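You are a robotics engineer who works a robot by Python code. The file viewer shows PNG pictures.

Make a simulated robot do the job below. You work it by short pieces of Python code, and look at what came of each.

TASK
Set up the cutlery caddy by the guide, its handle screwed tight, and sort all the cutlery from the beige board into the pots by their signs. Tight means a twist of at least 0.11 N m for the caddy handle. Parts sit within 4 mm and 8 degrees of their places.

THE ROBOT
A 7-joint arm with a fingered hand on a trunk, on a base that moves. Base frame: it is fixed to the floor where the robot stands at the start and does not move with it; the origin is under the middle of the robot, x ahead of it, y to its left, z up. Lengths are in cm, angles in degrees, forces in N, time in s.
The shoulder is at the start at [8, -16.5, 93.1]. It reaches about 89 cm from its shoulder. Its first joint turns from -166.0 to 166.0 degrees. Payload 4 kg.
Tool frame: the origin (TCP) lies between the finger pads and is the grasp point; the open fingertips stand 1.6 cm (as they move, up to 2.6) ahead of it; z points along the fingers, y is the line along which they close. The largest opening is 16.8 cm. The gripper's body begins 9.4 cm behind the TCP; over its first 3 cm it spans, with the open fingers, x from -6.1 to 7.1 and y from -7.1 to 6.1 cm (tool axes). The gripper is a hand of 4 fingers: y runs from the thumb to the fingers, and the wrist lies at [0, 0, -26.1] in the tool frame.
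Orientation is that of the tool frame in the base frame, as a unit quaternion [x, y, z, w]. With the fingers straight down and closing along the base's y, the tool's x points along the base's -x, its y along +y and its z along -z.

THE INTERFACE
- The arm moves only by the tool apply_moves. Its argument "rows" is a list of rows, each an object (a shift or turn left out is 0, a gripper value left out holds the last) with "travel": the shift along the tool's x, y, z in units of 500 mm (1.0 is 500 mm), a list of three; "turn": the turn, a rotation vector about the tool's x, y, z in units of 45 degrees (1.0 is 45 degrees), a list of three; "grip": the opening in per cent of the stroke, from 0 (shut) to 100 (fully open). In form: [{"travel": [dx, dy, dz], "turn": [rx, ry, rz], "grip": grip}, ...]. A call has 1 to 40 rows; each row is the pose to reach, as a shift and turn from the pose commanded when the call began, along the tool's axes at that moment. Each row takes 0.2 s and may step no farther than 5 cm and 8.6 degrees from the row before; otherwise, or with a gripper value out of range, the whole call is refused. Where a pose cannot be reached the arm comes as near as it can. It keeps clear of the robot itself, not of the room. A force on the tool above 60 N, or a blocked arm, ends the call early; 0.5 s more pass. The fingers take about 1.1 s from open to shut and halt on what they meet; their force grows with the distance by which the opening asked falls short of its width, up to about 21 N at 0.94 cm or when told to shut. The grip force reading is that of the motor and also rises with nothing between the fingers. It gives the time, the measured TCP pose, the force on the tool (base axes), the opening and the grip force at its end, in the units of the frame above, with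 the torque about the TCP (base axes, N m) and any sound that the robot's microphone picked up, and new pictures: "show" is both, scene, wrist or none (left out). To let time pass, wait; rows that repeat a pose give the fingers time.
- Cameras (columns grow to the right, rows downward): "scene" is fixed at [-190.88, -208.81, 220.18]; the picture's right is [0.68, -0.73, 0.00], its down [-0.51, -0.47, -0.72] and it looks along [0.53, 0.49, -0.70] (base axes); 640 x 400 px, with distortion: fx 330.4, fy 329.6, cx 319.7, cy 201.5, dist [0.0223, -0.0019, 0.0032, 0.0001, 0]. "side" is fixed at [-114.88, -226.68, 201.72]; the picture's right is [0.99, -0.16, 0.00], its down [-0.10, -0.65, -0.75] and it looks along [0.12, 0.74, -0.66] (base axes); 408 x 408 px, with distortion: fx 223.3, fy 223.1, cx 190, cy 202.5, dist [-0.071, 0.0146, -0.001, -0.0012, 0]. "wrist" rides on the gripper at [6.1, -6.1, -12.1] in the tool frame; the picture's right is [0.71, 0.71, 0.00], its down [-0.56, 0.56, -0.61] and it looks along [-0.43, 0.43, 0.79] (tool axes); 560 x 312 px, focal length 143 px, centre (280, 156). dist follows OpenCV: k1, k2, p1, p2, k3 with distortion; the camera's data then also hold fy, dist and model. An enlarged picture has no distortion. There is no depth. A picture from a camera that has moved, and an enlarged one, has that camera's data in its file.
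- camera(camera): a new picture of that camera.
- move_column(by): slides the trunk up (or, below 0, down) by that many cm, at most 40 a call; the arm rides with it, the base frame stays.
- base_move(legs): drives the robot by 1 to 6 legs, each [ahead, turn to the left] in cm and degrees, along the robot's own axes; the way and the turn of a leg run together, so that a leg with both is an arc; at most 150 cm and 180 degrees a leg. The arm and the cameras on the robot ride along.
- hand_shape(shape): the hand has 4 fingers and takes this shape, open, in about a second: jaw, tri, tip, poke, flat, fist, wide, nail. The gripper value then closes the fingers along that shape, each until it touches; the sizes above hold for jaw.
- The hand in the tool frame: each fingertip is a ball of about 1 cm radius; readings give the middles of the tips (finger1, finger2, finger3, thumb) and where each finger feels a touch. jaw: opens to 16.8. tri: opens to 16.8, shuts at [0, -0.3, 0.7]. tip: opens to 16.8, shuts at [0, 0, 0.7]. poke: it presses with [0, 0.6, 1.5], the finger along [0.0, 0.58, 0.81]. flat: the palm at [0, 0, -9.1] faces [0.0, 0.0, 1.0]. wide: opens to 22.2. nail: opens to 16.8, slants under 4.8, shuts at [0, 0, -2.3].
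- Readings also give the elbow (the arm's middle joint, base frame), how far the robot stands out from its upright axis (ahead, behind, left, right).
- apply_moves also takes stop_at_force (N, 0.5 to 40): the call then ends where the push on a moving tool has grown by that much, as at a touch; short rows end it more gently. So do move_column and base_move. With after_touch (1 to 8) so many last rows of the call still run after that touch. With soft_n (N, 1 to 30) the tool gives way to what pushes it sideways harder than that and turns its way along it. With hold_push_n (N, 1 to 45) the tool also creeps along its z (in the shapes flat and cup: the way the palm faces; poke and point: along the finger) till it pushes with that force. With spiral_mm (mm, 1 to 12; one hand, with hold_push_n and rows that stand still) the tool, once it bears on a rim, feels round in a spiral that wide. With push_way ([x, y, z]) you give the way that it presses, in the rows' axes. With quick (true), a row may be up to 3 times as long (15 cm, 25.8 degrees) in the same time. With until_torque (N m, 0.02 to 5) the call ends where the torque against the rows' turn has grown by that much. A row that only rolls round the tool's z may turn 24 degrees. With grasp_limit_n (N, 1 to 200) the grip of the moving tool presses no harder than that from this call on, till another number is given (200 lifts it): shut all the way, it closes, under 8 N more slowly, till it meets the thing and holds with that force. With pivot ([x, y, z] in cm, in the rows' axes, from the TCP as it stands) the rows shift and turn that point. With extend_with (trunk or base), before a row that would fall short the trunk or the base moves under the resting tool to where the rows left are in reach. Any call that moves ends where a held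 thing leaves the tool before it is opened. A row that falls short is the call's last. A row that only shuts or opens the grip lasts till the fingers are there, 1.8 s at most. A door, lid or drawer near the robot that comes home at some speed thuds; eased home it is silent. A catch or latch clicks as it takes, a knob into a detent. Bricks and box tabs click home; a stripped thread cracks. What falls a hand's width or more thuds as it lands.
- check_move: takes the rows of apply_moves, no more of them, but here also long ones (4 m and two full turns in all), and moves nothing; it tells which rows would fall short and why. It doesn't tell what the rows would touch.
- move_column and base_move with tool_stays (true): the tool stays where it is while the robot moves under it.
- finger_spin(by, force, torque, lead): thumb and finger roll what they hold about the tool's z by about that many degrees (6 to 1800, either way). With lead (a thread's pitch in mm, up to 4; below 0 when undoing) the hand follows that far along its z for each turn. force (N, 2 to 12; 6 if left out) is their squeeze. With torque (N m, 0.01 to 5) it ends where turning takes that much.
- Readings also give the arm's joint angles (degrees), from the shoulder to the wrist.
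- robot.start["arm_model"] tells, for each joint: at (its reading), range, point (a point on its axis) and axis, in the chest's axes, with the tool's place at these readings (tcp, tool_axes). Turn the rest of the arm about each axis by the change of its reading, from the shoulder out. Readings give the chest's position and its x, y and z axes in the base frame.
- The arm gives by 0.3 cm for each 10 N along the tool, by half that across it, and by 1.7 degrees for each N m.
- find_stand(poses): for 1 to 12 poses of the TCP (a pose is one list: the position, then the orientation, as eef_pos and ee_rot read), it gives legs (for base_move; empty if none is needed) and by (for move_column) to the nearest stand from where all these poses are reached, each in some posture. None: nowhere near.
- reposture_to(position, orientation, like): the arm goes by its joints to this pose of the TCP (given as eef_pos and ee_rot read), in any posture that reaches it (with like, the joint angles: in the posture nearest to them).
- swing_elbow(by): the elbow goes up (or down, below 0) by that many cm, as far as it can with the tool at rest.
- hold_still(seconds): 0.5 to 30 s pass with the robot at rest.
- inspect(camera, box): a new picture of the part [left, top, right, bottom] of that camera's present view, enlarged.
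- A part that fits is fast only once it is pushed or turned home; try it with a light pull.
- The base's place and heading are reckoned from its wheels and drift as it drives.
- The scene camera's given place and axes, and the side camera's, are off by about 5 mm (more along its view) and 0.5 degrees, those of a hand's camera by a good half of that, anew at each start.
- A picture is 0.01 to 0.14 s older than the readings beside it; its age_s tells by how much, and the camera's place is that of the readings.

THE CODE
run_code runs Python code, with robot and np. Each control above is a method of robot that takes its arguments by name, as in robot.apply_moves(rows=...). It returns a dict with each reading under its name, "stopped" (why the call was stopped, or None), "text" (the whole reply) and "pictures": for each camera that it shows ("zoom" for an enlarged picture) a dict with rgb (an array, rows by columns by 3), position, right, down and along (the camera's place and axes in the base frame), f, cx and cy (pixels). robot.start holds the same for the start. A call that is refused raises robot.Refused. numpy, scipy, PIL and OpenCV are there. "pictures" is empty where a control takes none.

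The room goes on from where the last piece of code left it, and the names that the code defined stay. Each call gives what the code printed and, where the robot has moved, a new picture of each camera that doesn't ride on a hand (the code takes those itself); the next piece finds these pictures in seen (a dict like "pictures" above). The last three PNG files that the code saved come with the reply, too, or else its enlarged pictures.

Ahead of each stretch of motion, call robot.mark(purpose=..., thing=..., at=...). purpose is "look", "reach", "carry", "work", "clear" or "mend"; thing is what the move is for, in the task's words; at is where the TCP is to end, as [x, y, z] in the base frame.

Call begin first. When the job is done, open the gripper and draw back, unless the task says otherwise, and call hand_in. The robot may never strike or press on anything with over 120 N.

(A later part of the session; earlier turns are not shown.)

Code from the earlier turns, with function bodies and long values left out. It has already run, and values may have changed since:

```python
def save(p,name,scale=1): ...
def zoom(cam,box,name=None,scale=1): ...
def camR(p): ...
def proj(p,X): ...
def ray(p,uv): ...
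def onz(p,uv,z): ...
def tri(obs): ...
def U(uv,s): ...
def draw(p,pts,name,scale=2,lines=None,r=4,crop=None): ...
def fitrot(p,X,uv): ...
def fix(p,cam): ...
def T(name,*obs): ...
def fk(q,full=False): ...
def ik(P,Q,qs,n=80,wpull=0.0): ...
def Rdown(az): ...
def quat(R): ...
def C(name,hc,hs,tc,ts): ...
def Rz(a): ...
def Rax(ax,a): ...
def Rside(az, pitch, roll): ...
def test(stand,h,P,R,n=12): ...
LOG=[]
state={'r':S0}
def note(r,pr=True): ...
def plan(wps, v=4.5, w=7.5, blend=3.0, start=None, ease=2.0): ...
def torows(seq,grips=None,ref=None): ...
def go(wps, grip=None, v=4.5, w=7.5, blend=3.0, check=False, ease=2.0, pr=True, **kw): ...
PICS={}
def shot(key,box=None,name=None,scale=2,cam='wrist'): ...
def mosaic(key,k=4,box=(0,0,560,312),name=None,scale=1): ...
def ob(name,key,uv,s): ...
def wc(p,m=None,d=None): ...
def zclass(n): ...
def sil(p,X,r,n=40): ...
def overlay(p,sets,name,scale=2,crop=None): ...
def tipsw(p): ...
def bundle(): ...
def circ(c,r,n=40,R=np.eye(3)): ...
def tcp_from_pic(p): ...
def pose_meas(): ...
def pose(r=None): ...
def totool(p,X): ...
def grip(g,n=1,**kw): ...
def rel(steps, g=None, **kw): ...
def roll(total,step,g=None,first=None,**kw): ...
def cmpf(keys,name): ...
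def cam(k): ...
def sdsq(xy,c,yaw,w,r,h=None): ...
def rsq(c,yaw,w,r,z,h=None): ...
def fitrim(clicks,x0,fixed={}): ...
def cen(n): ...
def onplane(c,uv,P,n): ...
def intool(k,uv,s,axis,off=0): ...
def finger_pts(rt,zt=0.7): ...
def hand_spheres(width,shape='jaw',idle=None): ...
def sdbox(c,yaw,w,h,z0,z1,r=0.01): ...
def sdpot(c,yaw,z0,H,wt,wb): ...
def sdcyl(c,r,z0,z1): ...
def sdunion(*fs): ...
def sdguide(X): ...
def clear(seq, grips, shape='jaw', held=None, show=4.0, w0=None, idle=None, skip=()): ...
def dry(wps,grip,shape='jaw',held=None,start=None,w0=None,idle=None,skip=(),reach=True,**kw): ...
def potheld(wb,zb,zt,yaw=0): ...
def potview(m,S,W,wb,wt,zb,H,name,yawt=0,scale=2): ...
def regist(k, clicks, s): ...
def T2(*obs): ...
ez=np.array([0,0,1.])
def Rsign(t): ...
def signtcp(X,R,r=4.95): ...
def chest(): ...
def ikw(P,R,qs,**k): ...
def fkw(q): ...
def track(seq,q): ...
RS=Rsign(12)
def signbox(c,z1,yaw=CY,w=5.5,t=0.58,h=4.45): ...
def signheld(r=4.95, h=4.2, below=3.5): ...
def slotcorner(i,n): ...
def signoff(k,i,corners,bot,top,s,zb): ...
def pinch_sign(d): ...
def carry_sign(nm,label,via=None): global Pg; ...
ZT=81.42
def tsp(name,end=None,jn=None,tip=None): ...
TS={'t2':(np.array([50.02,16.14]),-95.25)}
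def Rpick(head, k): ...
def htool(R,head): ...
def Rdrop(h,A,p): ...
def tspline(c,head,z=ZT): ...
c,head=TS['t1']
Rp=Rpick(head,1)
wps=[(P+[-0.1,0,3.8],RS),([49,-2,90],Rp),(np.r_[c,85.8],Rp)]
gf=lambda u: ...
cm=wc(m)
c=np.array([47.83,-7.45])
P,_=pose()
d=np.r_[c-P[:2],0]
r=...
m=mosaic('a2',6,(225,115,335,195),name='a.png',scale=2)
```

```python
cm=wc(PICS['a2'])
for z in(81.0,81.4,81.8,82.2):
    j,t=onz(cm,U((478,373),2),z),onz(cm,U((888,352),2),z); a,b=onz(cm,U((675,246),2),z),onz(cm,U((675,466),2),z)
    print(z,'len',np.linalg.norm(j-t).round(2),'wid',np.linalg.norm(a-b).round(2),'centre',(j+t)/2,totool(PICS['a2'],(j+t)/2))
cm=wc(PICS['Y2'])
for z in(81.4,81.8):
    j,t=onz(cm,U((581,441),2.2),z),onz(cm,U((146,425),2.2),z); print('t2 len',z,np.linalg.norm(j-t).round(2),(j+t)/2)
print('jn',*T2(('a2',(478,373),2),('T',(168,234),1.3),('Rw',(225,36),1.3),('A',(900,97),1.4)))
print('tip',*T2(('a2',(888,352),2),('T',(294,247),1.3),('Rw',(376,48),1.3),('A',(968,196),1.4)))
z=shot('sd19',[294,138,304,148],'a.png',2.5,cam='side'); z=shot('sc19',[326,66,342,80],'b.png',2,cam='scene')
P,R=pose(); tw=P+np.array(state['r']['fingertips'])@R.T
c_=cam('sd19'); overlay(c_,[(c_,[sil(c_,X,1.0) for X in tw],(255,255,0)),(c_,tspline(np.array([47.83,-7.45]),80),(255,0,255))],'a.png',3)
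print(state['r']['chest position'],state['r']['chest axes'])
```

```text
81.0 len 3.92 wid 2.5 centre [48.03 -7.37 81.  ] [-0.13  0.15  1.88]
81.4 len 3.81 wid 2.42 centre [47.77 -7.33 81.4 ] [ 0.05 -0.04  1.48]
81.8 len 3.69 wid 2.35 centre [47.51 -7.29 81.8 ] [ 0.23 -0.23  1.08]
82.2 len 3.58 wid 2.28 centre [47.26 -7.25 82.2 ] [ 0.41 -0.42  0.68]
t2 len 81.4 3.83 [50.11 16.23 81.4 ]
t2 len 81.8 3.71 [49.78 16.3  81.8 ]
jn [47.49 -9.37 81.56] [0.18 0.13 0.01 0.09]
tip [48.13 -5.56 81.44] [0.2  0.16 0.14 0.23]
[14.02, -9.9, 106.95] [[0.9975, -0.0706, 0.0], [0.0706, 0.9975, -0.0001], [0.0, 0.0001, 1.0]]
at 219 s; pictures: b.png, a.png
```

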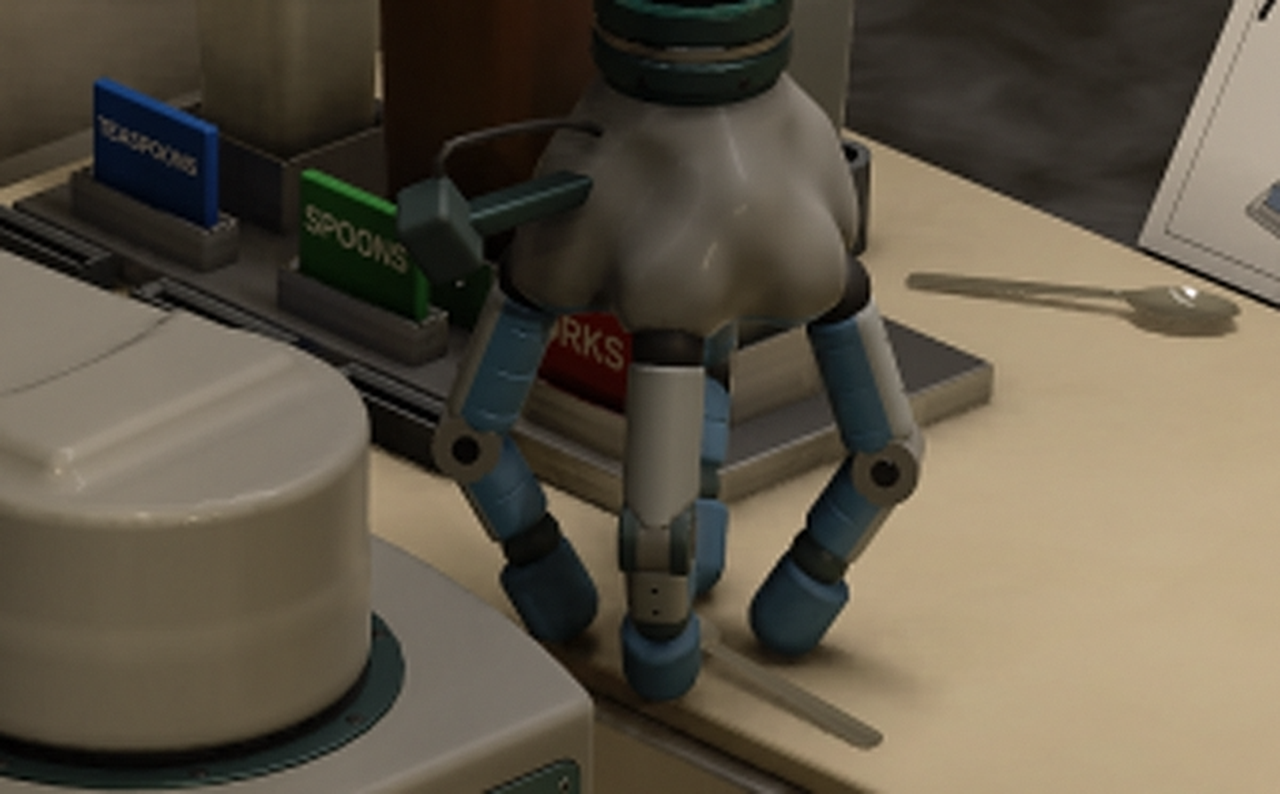

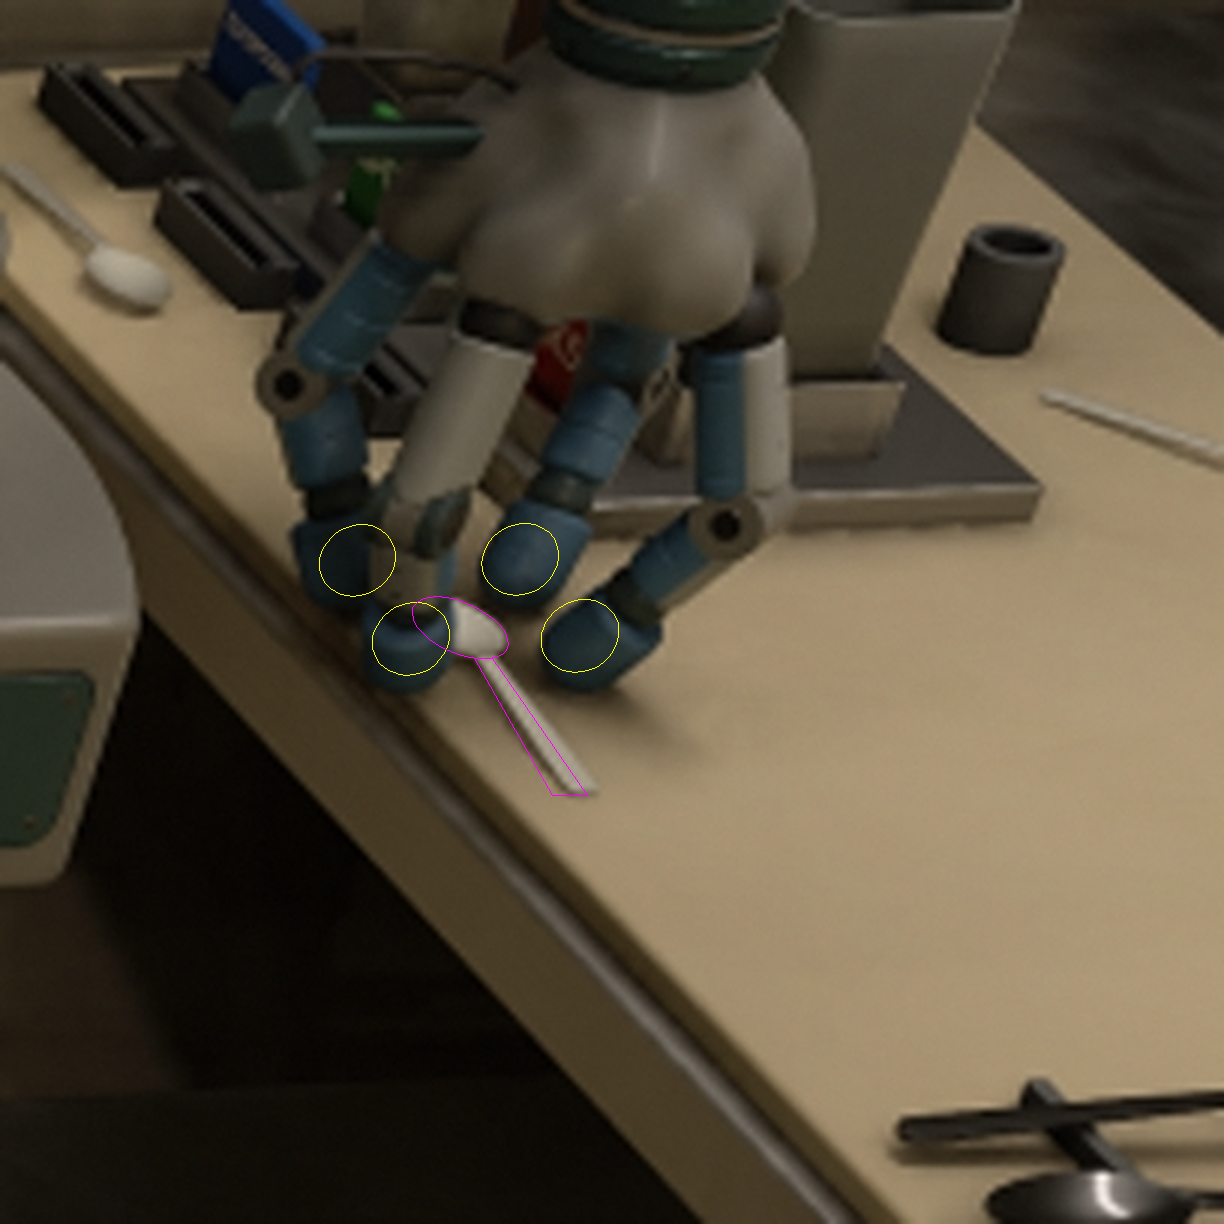

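```python
import inspect as _i
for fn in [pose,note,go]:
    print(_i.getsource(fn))
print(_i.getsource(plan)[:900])
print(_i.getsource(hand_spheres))
p=mosaic('t1c',k=3,name='a.png',scale=1)
```

```text
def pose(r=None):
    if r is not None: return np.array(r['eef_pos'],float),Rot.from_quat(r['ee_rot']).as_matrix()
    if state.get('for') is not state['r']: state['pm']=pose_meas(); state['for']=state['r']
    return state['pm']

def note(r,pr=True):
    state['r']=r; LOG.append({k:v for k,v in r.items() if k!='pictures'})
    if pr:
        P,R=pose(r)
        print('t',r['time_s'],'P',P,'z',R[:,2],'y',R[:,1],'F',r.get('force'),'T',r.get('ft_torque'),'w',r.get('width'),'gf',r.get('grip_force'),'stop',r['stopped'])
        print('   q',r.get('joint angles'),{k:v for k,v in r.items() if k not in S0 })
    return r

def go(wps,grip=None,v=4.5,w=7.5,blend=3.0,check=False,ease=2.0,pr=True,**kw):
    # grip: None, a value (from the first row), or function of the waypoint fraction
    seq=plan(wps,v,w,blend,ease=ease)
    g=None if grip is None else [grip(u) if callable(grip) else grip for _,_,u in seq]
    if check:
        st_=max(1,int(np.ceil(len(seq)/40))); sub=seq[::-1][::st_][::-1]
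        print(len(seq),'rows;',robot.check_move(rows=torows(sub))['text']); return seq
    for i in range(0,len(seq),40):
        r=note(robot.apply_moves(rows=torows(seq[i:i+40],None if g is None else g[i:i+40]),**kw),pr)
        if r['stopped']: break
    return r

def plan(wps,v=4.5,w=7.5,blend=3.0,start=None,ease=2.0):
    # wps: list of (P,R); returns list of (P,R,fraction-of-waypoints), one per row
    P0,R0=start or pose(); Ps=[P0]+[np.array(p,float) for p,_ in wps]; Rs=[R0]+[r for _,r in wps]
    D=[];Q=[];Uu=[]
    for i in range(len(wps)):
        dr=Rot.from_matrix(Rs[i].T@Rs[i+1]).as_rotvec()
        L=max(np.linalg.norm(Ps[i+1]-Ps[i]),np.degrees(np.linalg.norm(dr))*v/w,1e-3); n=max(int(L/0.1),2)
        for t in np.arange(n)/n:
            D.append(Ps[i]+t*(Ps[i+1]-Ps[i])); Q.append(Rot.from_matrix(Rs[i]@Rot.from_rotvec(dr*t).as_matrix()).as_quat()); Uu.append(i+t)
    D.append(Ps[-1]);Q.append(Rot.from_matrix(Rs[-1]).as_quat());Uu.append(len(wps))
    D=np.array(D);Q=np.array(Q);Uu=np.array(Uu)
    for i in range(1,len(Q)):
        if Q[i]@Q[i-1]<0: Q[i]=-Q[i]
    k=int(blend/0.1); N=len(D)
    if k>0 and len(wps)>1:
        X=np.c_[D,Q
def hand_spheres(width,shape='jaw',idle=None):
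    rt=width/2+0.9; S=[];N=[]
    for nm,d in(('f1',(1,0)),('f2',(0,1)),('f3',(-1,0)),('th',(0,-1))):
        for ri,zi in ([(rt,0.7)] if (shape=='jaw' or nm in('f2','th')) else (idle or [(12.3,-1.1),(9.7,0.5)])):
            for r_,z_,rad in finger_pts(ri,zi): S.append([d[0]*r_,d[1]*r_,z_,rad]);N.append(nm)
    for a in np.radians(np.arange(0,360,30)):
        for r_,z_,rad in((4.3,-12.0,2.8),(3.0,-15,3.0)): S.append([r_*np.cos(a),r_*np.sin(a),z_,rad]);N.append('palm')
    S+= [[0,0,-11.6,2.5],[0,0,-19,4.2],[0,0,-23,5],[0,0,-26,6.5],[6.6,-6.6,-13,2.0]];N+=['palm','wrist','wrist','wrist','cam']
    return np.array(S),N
at 219 s; pictures: a.png
```

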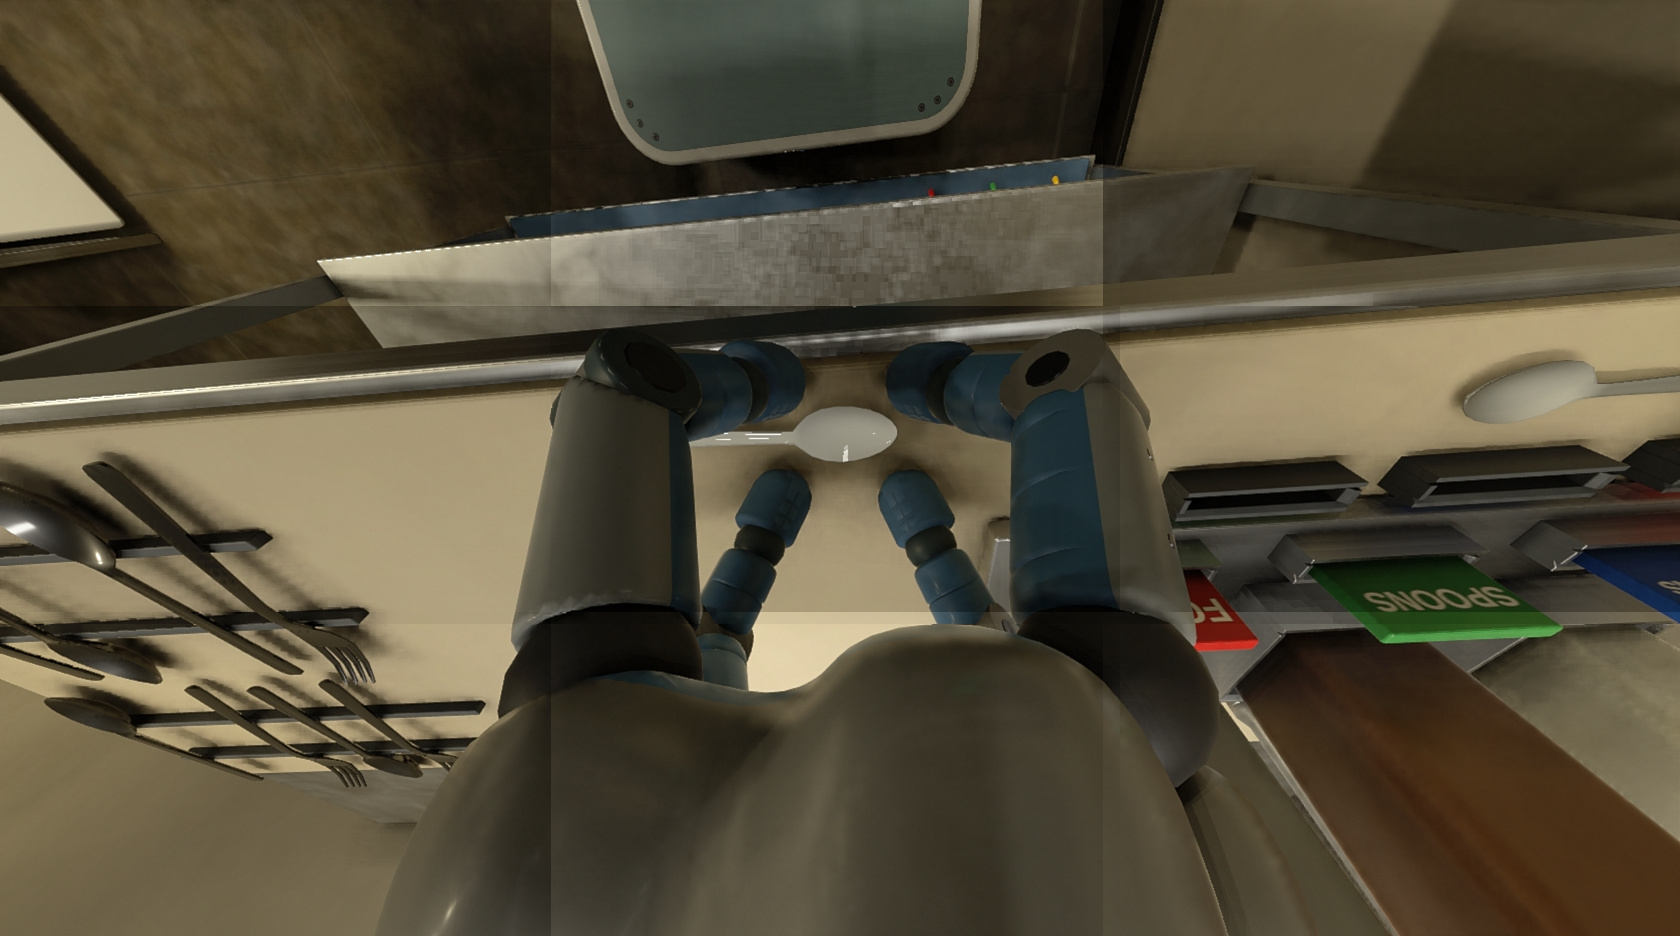

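```python
P,R=pose()
robot.mark(purpose='reach',thing='teaspoon',at=[float(x) for x in P])
r=grip(0,grasp_limit_n=4)
print(r['fingertips'],r['touch'])
p=shot('t1d',[210,95,350,185],'a.png',scale=2)
```

```text
t 219.8 P [47.69 -7.22 82.98] z [-0. -0. -1.] y [ 0.82  0.57 -0.  ] F [-0.7, 0.2, -0.1] T [0.02, 0.03, 0.02] w 3.11 gf 0.1 stop None
   q [-93.1, 115.1, 18.2, 127.7, 0.3, 34.0, -61.2] {'mean force': [0.21, 0.0, 0.53], "joints allow a turn about the tool's z of": [230.0, -110.0], 'stops so far': '1, the hardest at 78 N'}
Traceback (most recent call last):
  File "code84", line 4, in <module>
    print(r['fingertips'],r['touch'])
                          ~^^^^^^^^^
KeyError: 'touch'
at 220 s; pictures: scene, side
```

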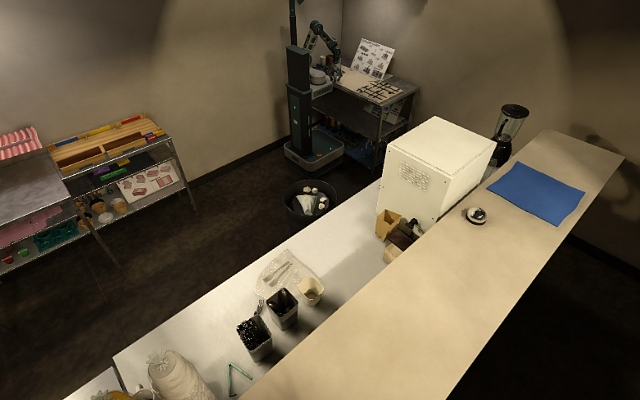

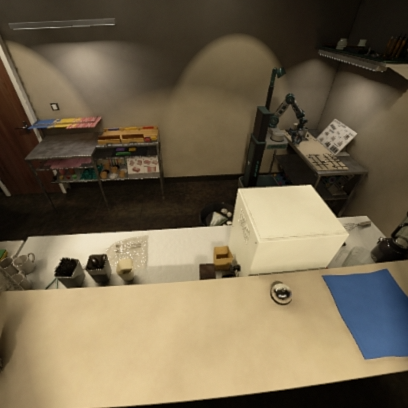

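```python
print(state['r']['text'])
p=shot('t1d',[210,95,350,185],'a.png',scale=2)
r=note(robot.hold_still(seconds=0.5)); print(r['text'])
p=shot('t1e',[210,95,350,185],'b.png',scale=2)
```

```text
time_s: 219.8
eef_pos: [47.69, -7.22, 82.98]
ee_rot: [0.462, 0.887, -0.002, 0.001]
force: [-0.7, 0.2, -0.1]
mean force: [0.21, 0.0, 0.53]
ft_torque: [0.02, 0.03, 0.02]
width: 3.11
grip_force: 0.1
shape: jaw
fingertips: [[2.57, -0.03, 0.56], [0.02, 2.59, 0.61], [-2.59, -0.06, 0.6], [-0.03, -2.35, 0.72]]
joint angles: [-93.1, 115.1, 18.2, 127.7, 0.3, 34.0, -61.2]
elbow: [30.97, 1.01, 130.64]
joints allow a turn about the tool's z of: [230.0, -110.0]
trunk travel left (down, up): [-55.4, 3.6]
robot x, y, heading: [14.01, -9.91, -4.1]
stands out: [40.0, 25.5, 26.7, 26.7]
chest position: [14.02, -9.9, 106.95]
chest axes: [[0.9975, -0.0706, 0.0], [0.0706, 0.9975, -0.0001], [0.0, 0.0001, 1.0]]
stops so far: 1, the hardest at 78 N
t 220.3 P [47.77 -7.22 82.95] z [-0. -0. -1.] y [ 0.82  0.57 -0.  ] F [-0.9, -0.9, 4.0] T [0.02, 0.0, -0.01] w 1.89 gf 3.9 stop None
   q [-93.2, 115.1, 18.1, 127.8, 0.3, 34.1, -61.2] {'mean force': [-0.44, -0.39, 1.36], 'touch': [[1.43, 0.19, 1.21], [0.12, 1.61, 1.18], [-1.56, -0.2, 1.25], [-0.34, -1.34, 1.26]], 'stops so far': '1, the hardest at 78 N'}
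time_s: 220.3
eef_pos: [47.77, -7.22, 82.95]
ee_rot: [0.462, 0.887, -0.002, 0.001]
force: [-0.9, -0.9, 4.0]
mean force: [-0.44, -0.39, 1.36]
ft_torque: [0.02, 0.0, -0.01]
width: 1.89
grip_force: 3.9
shape: jaw
fingertips: [[2.03, 0.02, 0.72], [0.03, 2.14, 0.72], [-2.07, 0.07, 0.74], [0.01, -1.92, 0.65]]
touch: [[1.43, 0.19, 1.21], [0.12, 1.61, 1.18], [-1.56, -0.2, 1.25], [-0.34, -1.34, 1.26]]
joint angles: [-93.2, 115.1, 18.1, 127.8, 0.3, 34.1, -61.2]
elbow: [30.56, 1.17, 130.6]
trunk travel left (down, up): [-55.4, 3.6]
robot x, y, heading: [14.01, -9.91, -4.2]
stands out: [39.6, 25.5, 26.7, 26.7]
chest position: [14.0, -9.9, 106.96]
chest axes: [[0.9975, -0.0706, 0.0002], [0.0706, 0.9975, -0.0001], [-0.0002, 0.0001, 1.0]]
stops so far: 1, the hardest at 78 N
at 220 s; pictures: scene, side, a.png, b.png
```

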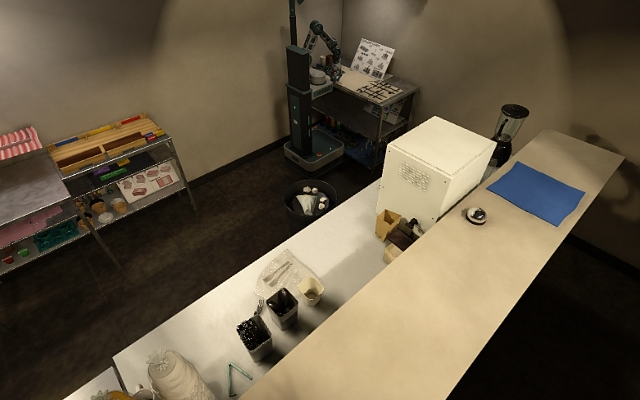

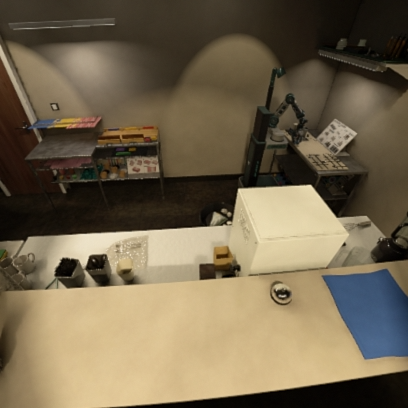

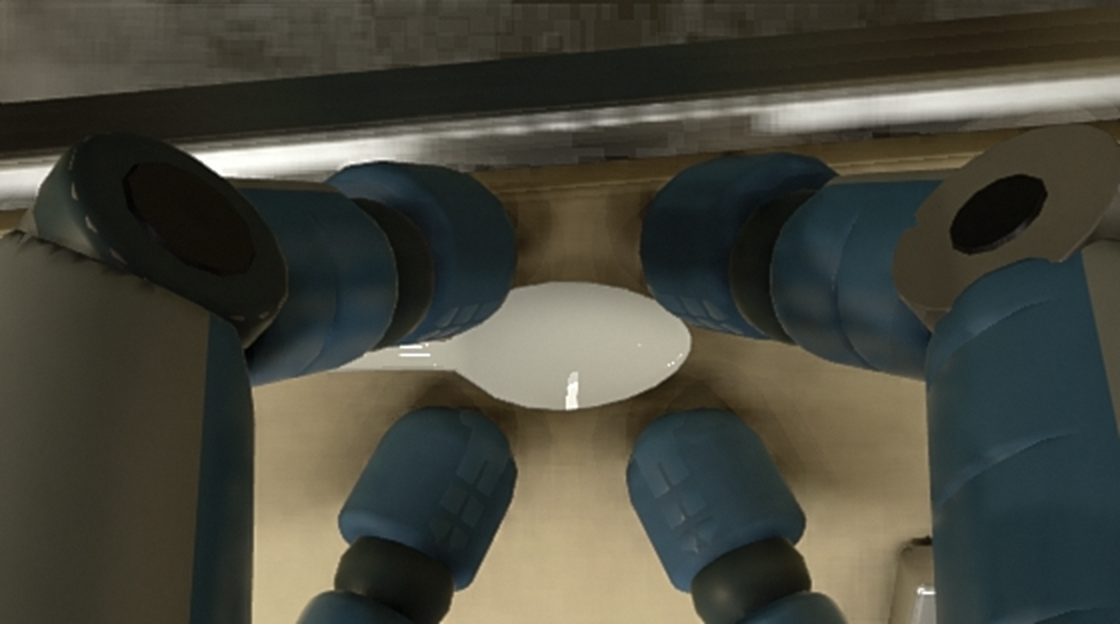

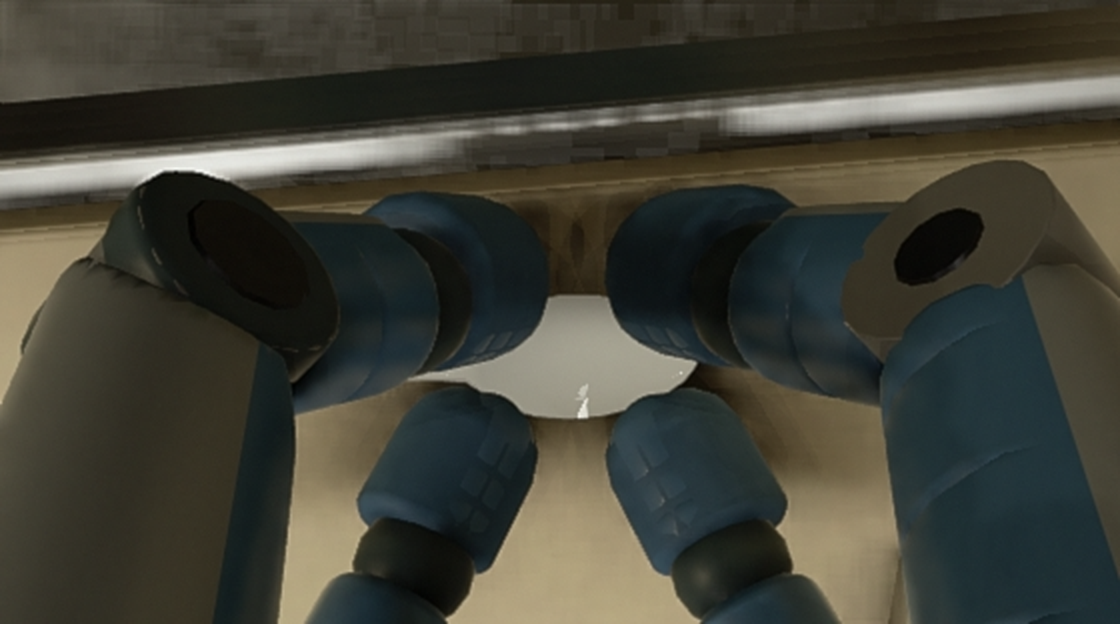

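```python
P,R=pose()
robot.mark(purpose='carry',thing='teaspoon',at=[float(P[0]),float(P[1]),float(P[2]+3)])
r=rel([(0,0,0.4),(0,0,1.1),(0,0,2.0),(0,0,3.0)],grasp_limit_n=2.5)
print(r['fingertips'],r.get('touch'))
p=shot('t1f',[175,85,385,202],'a.png',scale=2)
```

```text
t 221.4 P [47.72 -7.32 83.59] z [-0. -0. -1.] y [ 0.82  0.57 -0.  ] F [0.2, 0.1, 0.4] T [-0.01, -0.02, 0.02] w 0.92 gf 0.0 stop stopped in row 3: the held thing left the tool; the commanded pose is now the measured one
   q [-92.7, 114.7, 16.9, 127.8, 0.3, 35.2, -61.3] {"joints allow a turn about the tool's z of": [230.0, -110.0], 'stops so far': '1, the hardest at 78 N', 'stopped in row 3': 'the held thing left the tool; the commanded pose is now the measured one'}
[[1.55, -0.01, 0.64], [-0.05, 1.8, 0.71], [-1.61, -0.04, 0.64], [0.07, -1.23, 0.69]] None
at 221 s; pictures: scene, side, a.png
```

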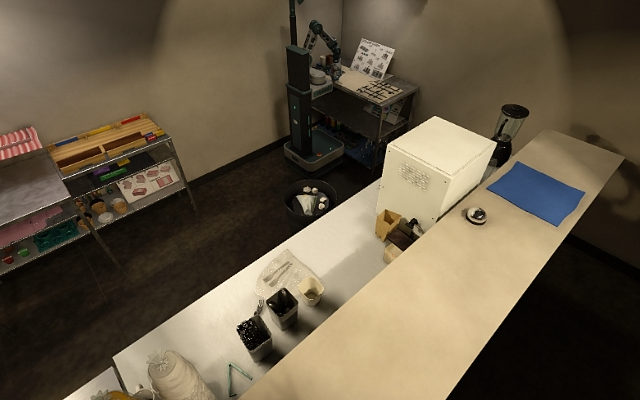

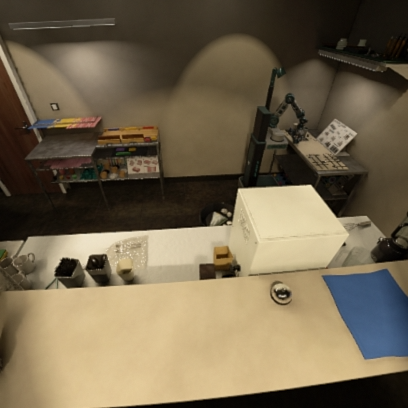

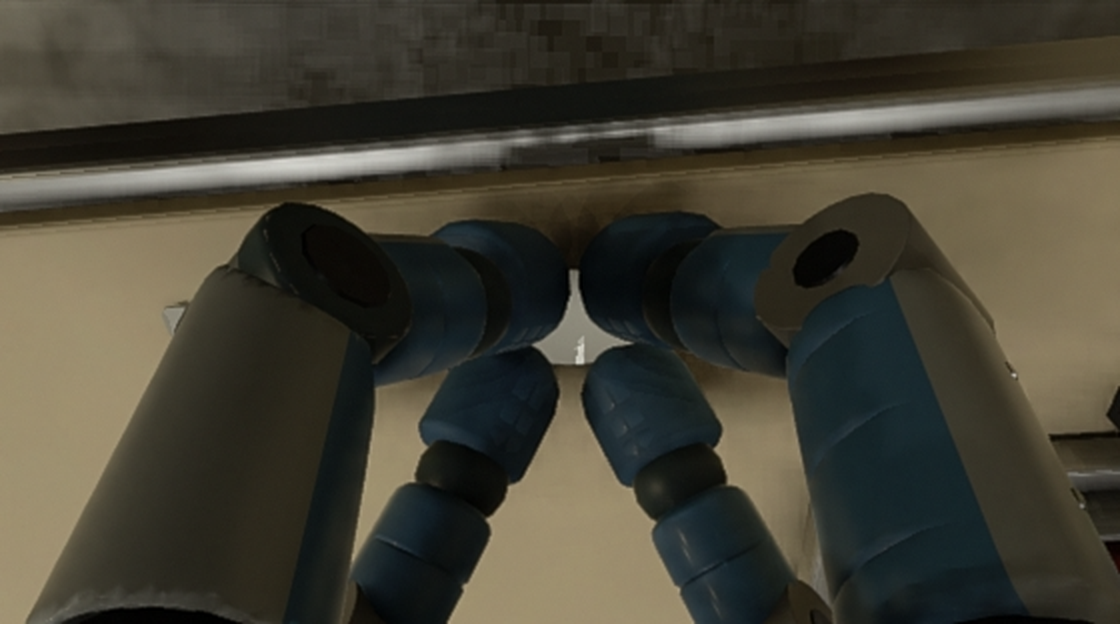

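```python
seen_=set()
for l in LOG:
    if l.get('shape') not in(None,'jaw'):
        k=(l['shape'],round(l['width']))
        if k not in seen_: seen_.add(k); print(l['time_s'],l['shape'],l['width'],l['fingertips'])
for l in LOG:
    if 'touch' in l and l['time_s']>200: print(l['time_s'],l['eef_pos'],l['touch'])
p=mosaic('t1g',k=3,name='a.png',scale=1)
print(state['r']['text'])
print([k for k in PICS])
```

```text
6.9 tip 16.78 [[12.12, -0.05, -0.94], [-0.08, 9.24, 0.73], [-12.05, 0.02, -0.99], [0.0, -9.32, 0.67]]
12.5 tip 8.17 [[12.33, -0.01, -1.17], [-0.06, 5.08, 0.79], [-12.44, 0.0, -1.19], [-0.06, -5.0, 0.67]]
13.8 tip 4.49 [[12.22, 0.0, -1.14], [0.04, 2.81, 0.47], [-12.17, 0.0, -1.17], [-0.05, -2.97, 0.69]]
15.3 tip 2.77 [[11.21, -0.02, -0.25], [0.11, 2.3, 0.66], [-11.25, 0.0, -0.24], [0.03, -2.25, 0.6]]
86.3 tip 5.69 [[12.36, -0.05, -1.28], [-0.04, 3.81, 0.67], [-12.43, 0.01, -1.19], [0.0, -3.81, 0.61]]
95.7 tip 5.49 [[12.25, -0.02, -1.14], [-0.01, 3.61, 0.72], [-12.33, 0.0, -1.22], [-0.01, -3.72, 0.67]]
201.9 [51.22, 26.81, 84.36] [None, [-0.45, 4.41, 0.64], [-4.42, 0.34, 0.54], None]
205.0 [52.36, 3.96, 86.97] [None, [-0.4, 4.44, 0.63], [-4.26, 0.38, 0.53], None]
210.6 [52.18, 3.88, 85.67] [None, [-0.37, 4.4, 0.58], [-4.41, 0.35, 0.6], None]
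219.1 [47.72, -7.23, 82.96] [[3.41, 0.35, 1.68], None, None, None]
220.3 [47.77, -7.22, 82.95] [[1.43, 0.19, 1.21], [0.12, 1.61, 1.18], [-1.56, -0.2, 1.25], [-0.34, -1.34, 1.26]]
time_s: 221.4
eef_pos: [47.72, -7.32, 83.59]
ee_rot: [0.462, 0.887, -0.002, 0.0]
force: [0.2, 0.1, 0.4]
ft_torque: [-0.01, -0.02, 0.02]
width: 0.92
grip_force: 0.0
shape: jaw
fingertips: [[1.55, -0.01, 0.64], [-0.05, 1.8, 0.71], [-1.61, -0.04, 0.64], [0.07, -1.23, 0.69]]
joint angles: [-92.7, 114.7, 16.9, 127.8, 0.3, 35.2, -61.3]
elbow: [30.56, 1.46, 131.0]
joints allow a turn about the tool's z of: [230.0, -110.0]
trunk travel left (down, up): [-55.4, 3.6]
robot x, y, heading: [14.01, -9.91, -4.2]
stands out: [39.5, 25.5, 26.7, 26.7]
chest position: [14.05, -9.91, 106.95]
chest axes: [[0.9975, -0.0707, -0.0003], [0.0707, 0.9975, -0.0001], [0.0003, 0.0001, 1.0]]
stops so far: 1, the hardest at 78 N
stopped in row 3: the held thing left the tool; the commanded pose is now the measured one
['w1', 'sc1', 'm0', 'm1', 'sc2', 'sd2', 'A', 'A6', 'B', 'B6', 'C', 'sc3', 'sd3', 'zb', 'zs', 'Z3', 'D3', 'k6', 'D', 'sc4', 'sd4', 'E', 'sc5', 'sd5', 'F', 'sd6', 'G', 'sd7', 'G6', 'H', 'sd8', 'sd9', 'I', 'zc', 'zs2', 'zg', 'J', 'J6', 'sd10', 'sd11', 'K', 'L', 'M', 'sd12', 'sd13', 'N', 'O', 'P', 'sd14', 'Q', 'Qw', 'R', 'Rw', 'Sw', 'T', 'T6', 'T6b', 'U', 'sd15', 'V', 'W', 'sd16', 'X', 'sd17', 'Y', 'Y2', 'Y3', 'sd18', 'a1', 'a2', 'sd19', 'sc19', 't1c', 't1d', 't1e', 't1f', 't1g']
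at 221 s; pictures: a.png
```

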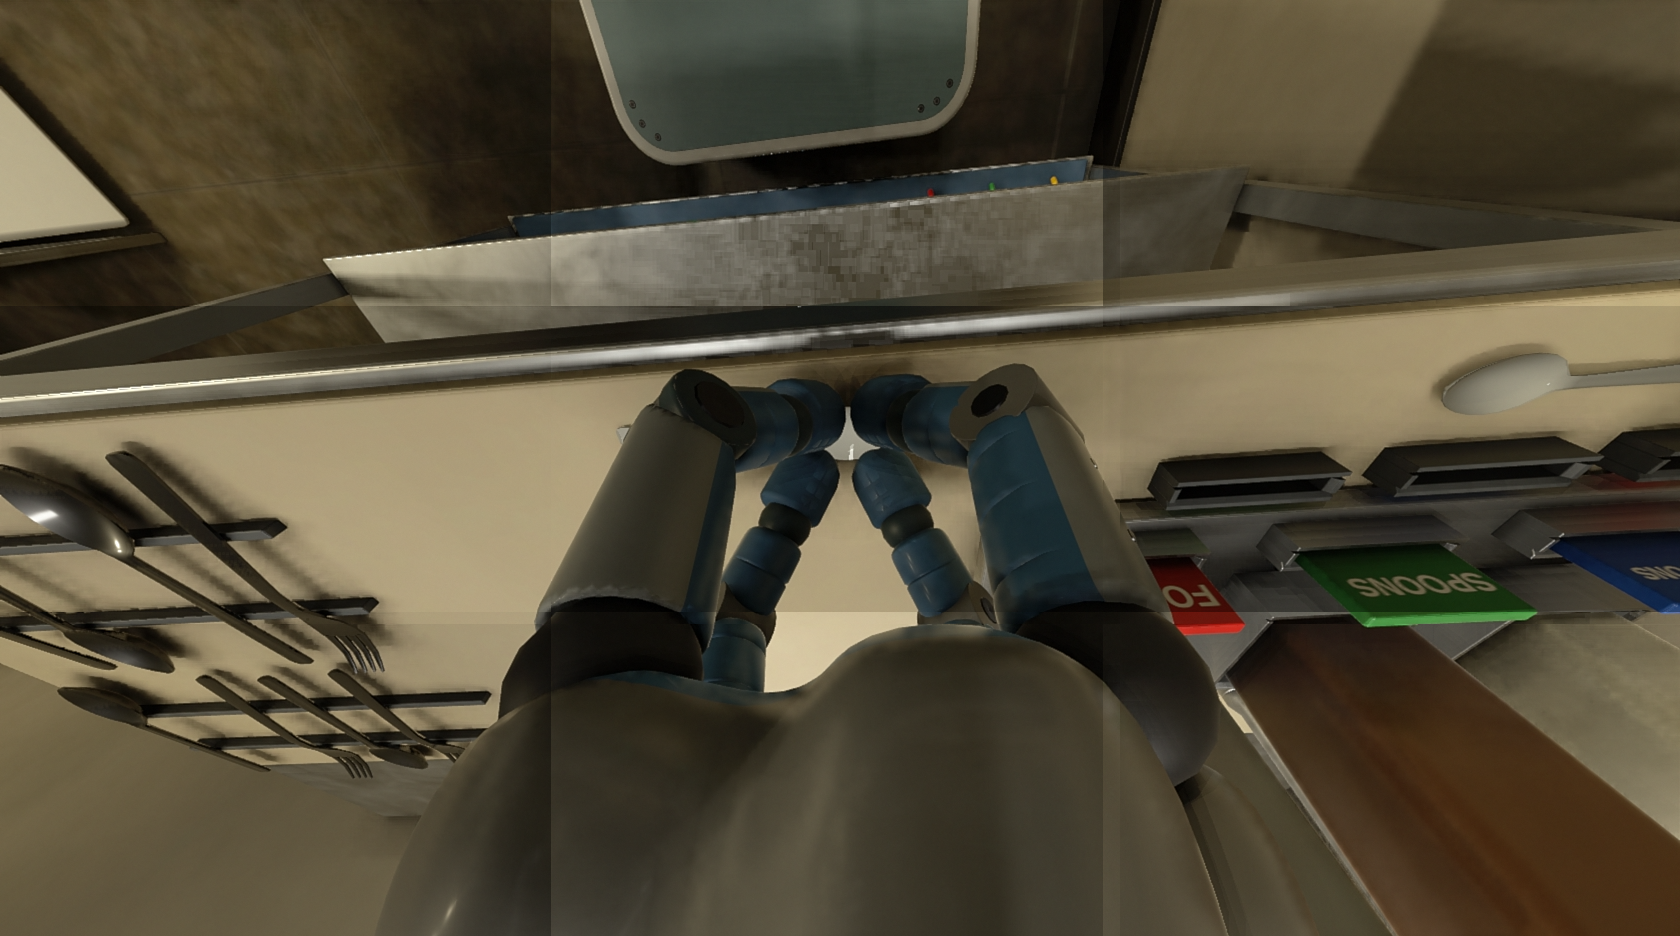

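```python
P,R=pose()
Rn=Rdown(-98)
tgt=np.array([47.78,-7.28,86.0])
seq=dry([(P+[0,0,1.2],R),(tgt,Rn)],10,v=2.5)
robot.mark(purpose='mend',thing='teaspoon',at=tgt.tolist())
r=go([(P+[0,0,1.2],R),(tgt,Rn)],grip=25,v=2.5,blend=1.0,grasp_limit_n=200)
r=note(robot.hand_shape(shape='nail')); print(r['fingertips'])
r=grip(22); print(r['fingertips'])
p=mosaic('t1h',k=3,name='a.png',scale=1)
p=shot('sd20',[280,110,320,150],'b.png',scale=2,cam='side')
```

```text
clear: {'board': (1.7, 'f1', 0.6)}
9 rows; every row is in reach
t 223.7 P [47.65 -7.15 86.02] z [-0.  0. -1.] y [ 0.99 -0.14 -0.  ] F [0.0, 0.6, 0.5] T [0.05, -0.03, 0.03] w 4.03 gf 0.2 stop None
   q [-86.7, 110.2, 10.1, 131.0, 0.0, 39.0, -19.4] {"joints allow a turn about the tool's z of": [190.0, -160.0], 'stops so far': '1, the hardest at 78 N'}
t 224.6 P [47.65 -7.14 86.02] z [ 0.  0. -1.] y [ 0.99 -0.14  0.  ] F [-0.1, -1.3, -0.6] T [0.0, 0.0, -0.02] w 16.76 gf 0.0 stop None
   q [-86.8, 110.2, 10.1, 131.0, 0.0, 39.0, -19.5] {'stops so far': '1, the hardest at 78 N'}
[[12.15, 0.02, -0.9], [-0.03, 9.27, 0.61], [-11.57, 0.01, -0.6], [-0.03, -9.25, 0.69]]
t 227.2 P [47.65 -7.15 86.02] z [ 0.  0. -1.] y [ 0.99 -0.14  0.  ] F [0.2, 0.3, 0.5] T [0.0, 0.01, -0.04] w 3.76 gf 0.0 stop None
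   q [-86.8, 110.2, 10.1, 131.0, 0.0, 39.0, -19.5] {'mean force': [0.26, 0.09, -0.19], "joints allow a turn about the tool's z of": [190.0, -160.0], 'stops so far': '1, the hardest at 78 N'}
[[12.33, 0.08, -1.17], [-0.07, 2.85, -2.35], [-12.33, 0.0, -1.19], [0.01, -2.8, -2.37]]
at 227 s; pictures: scene, side, a.png, b.png
```

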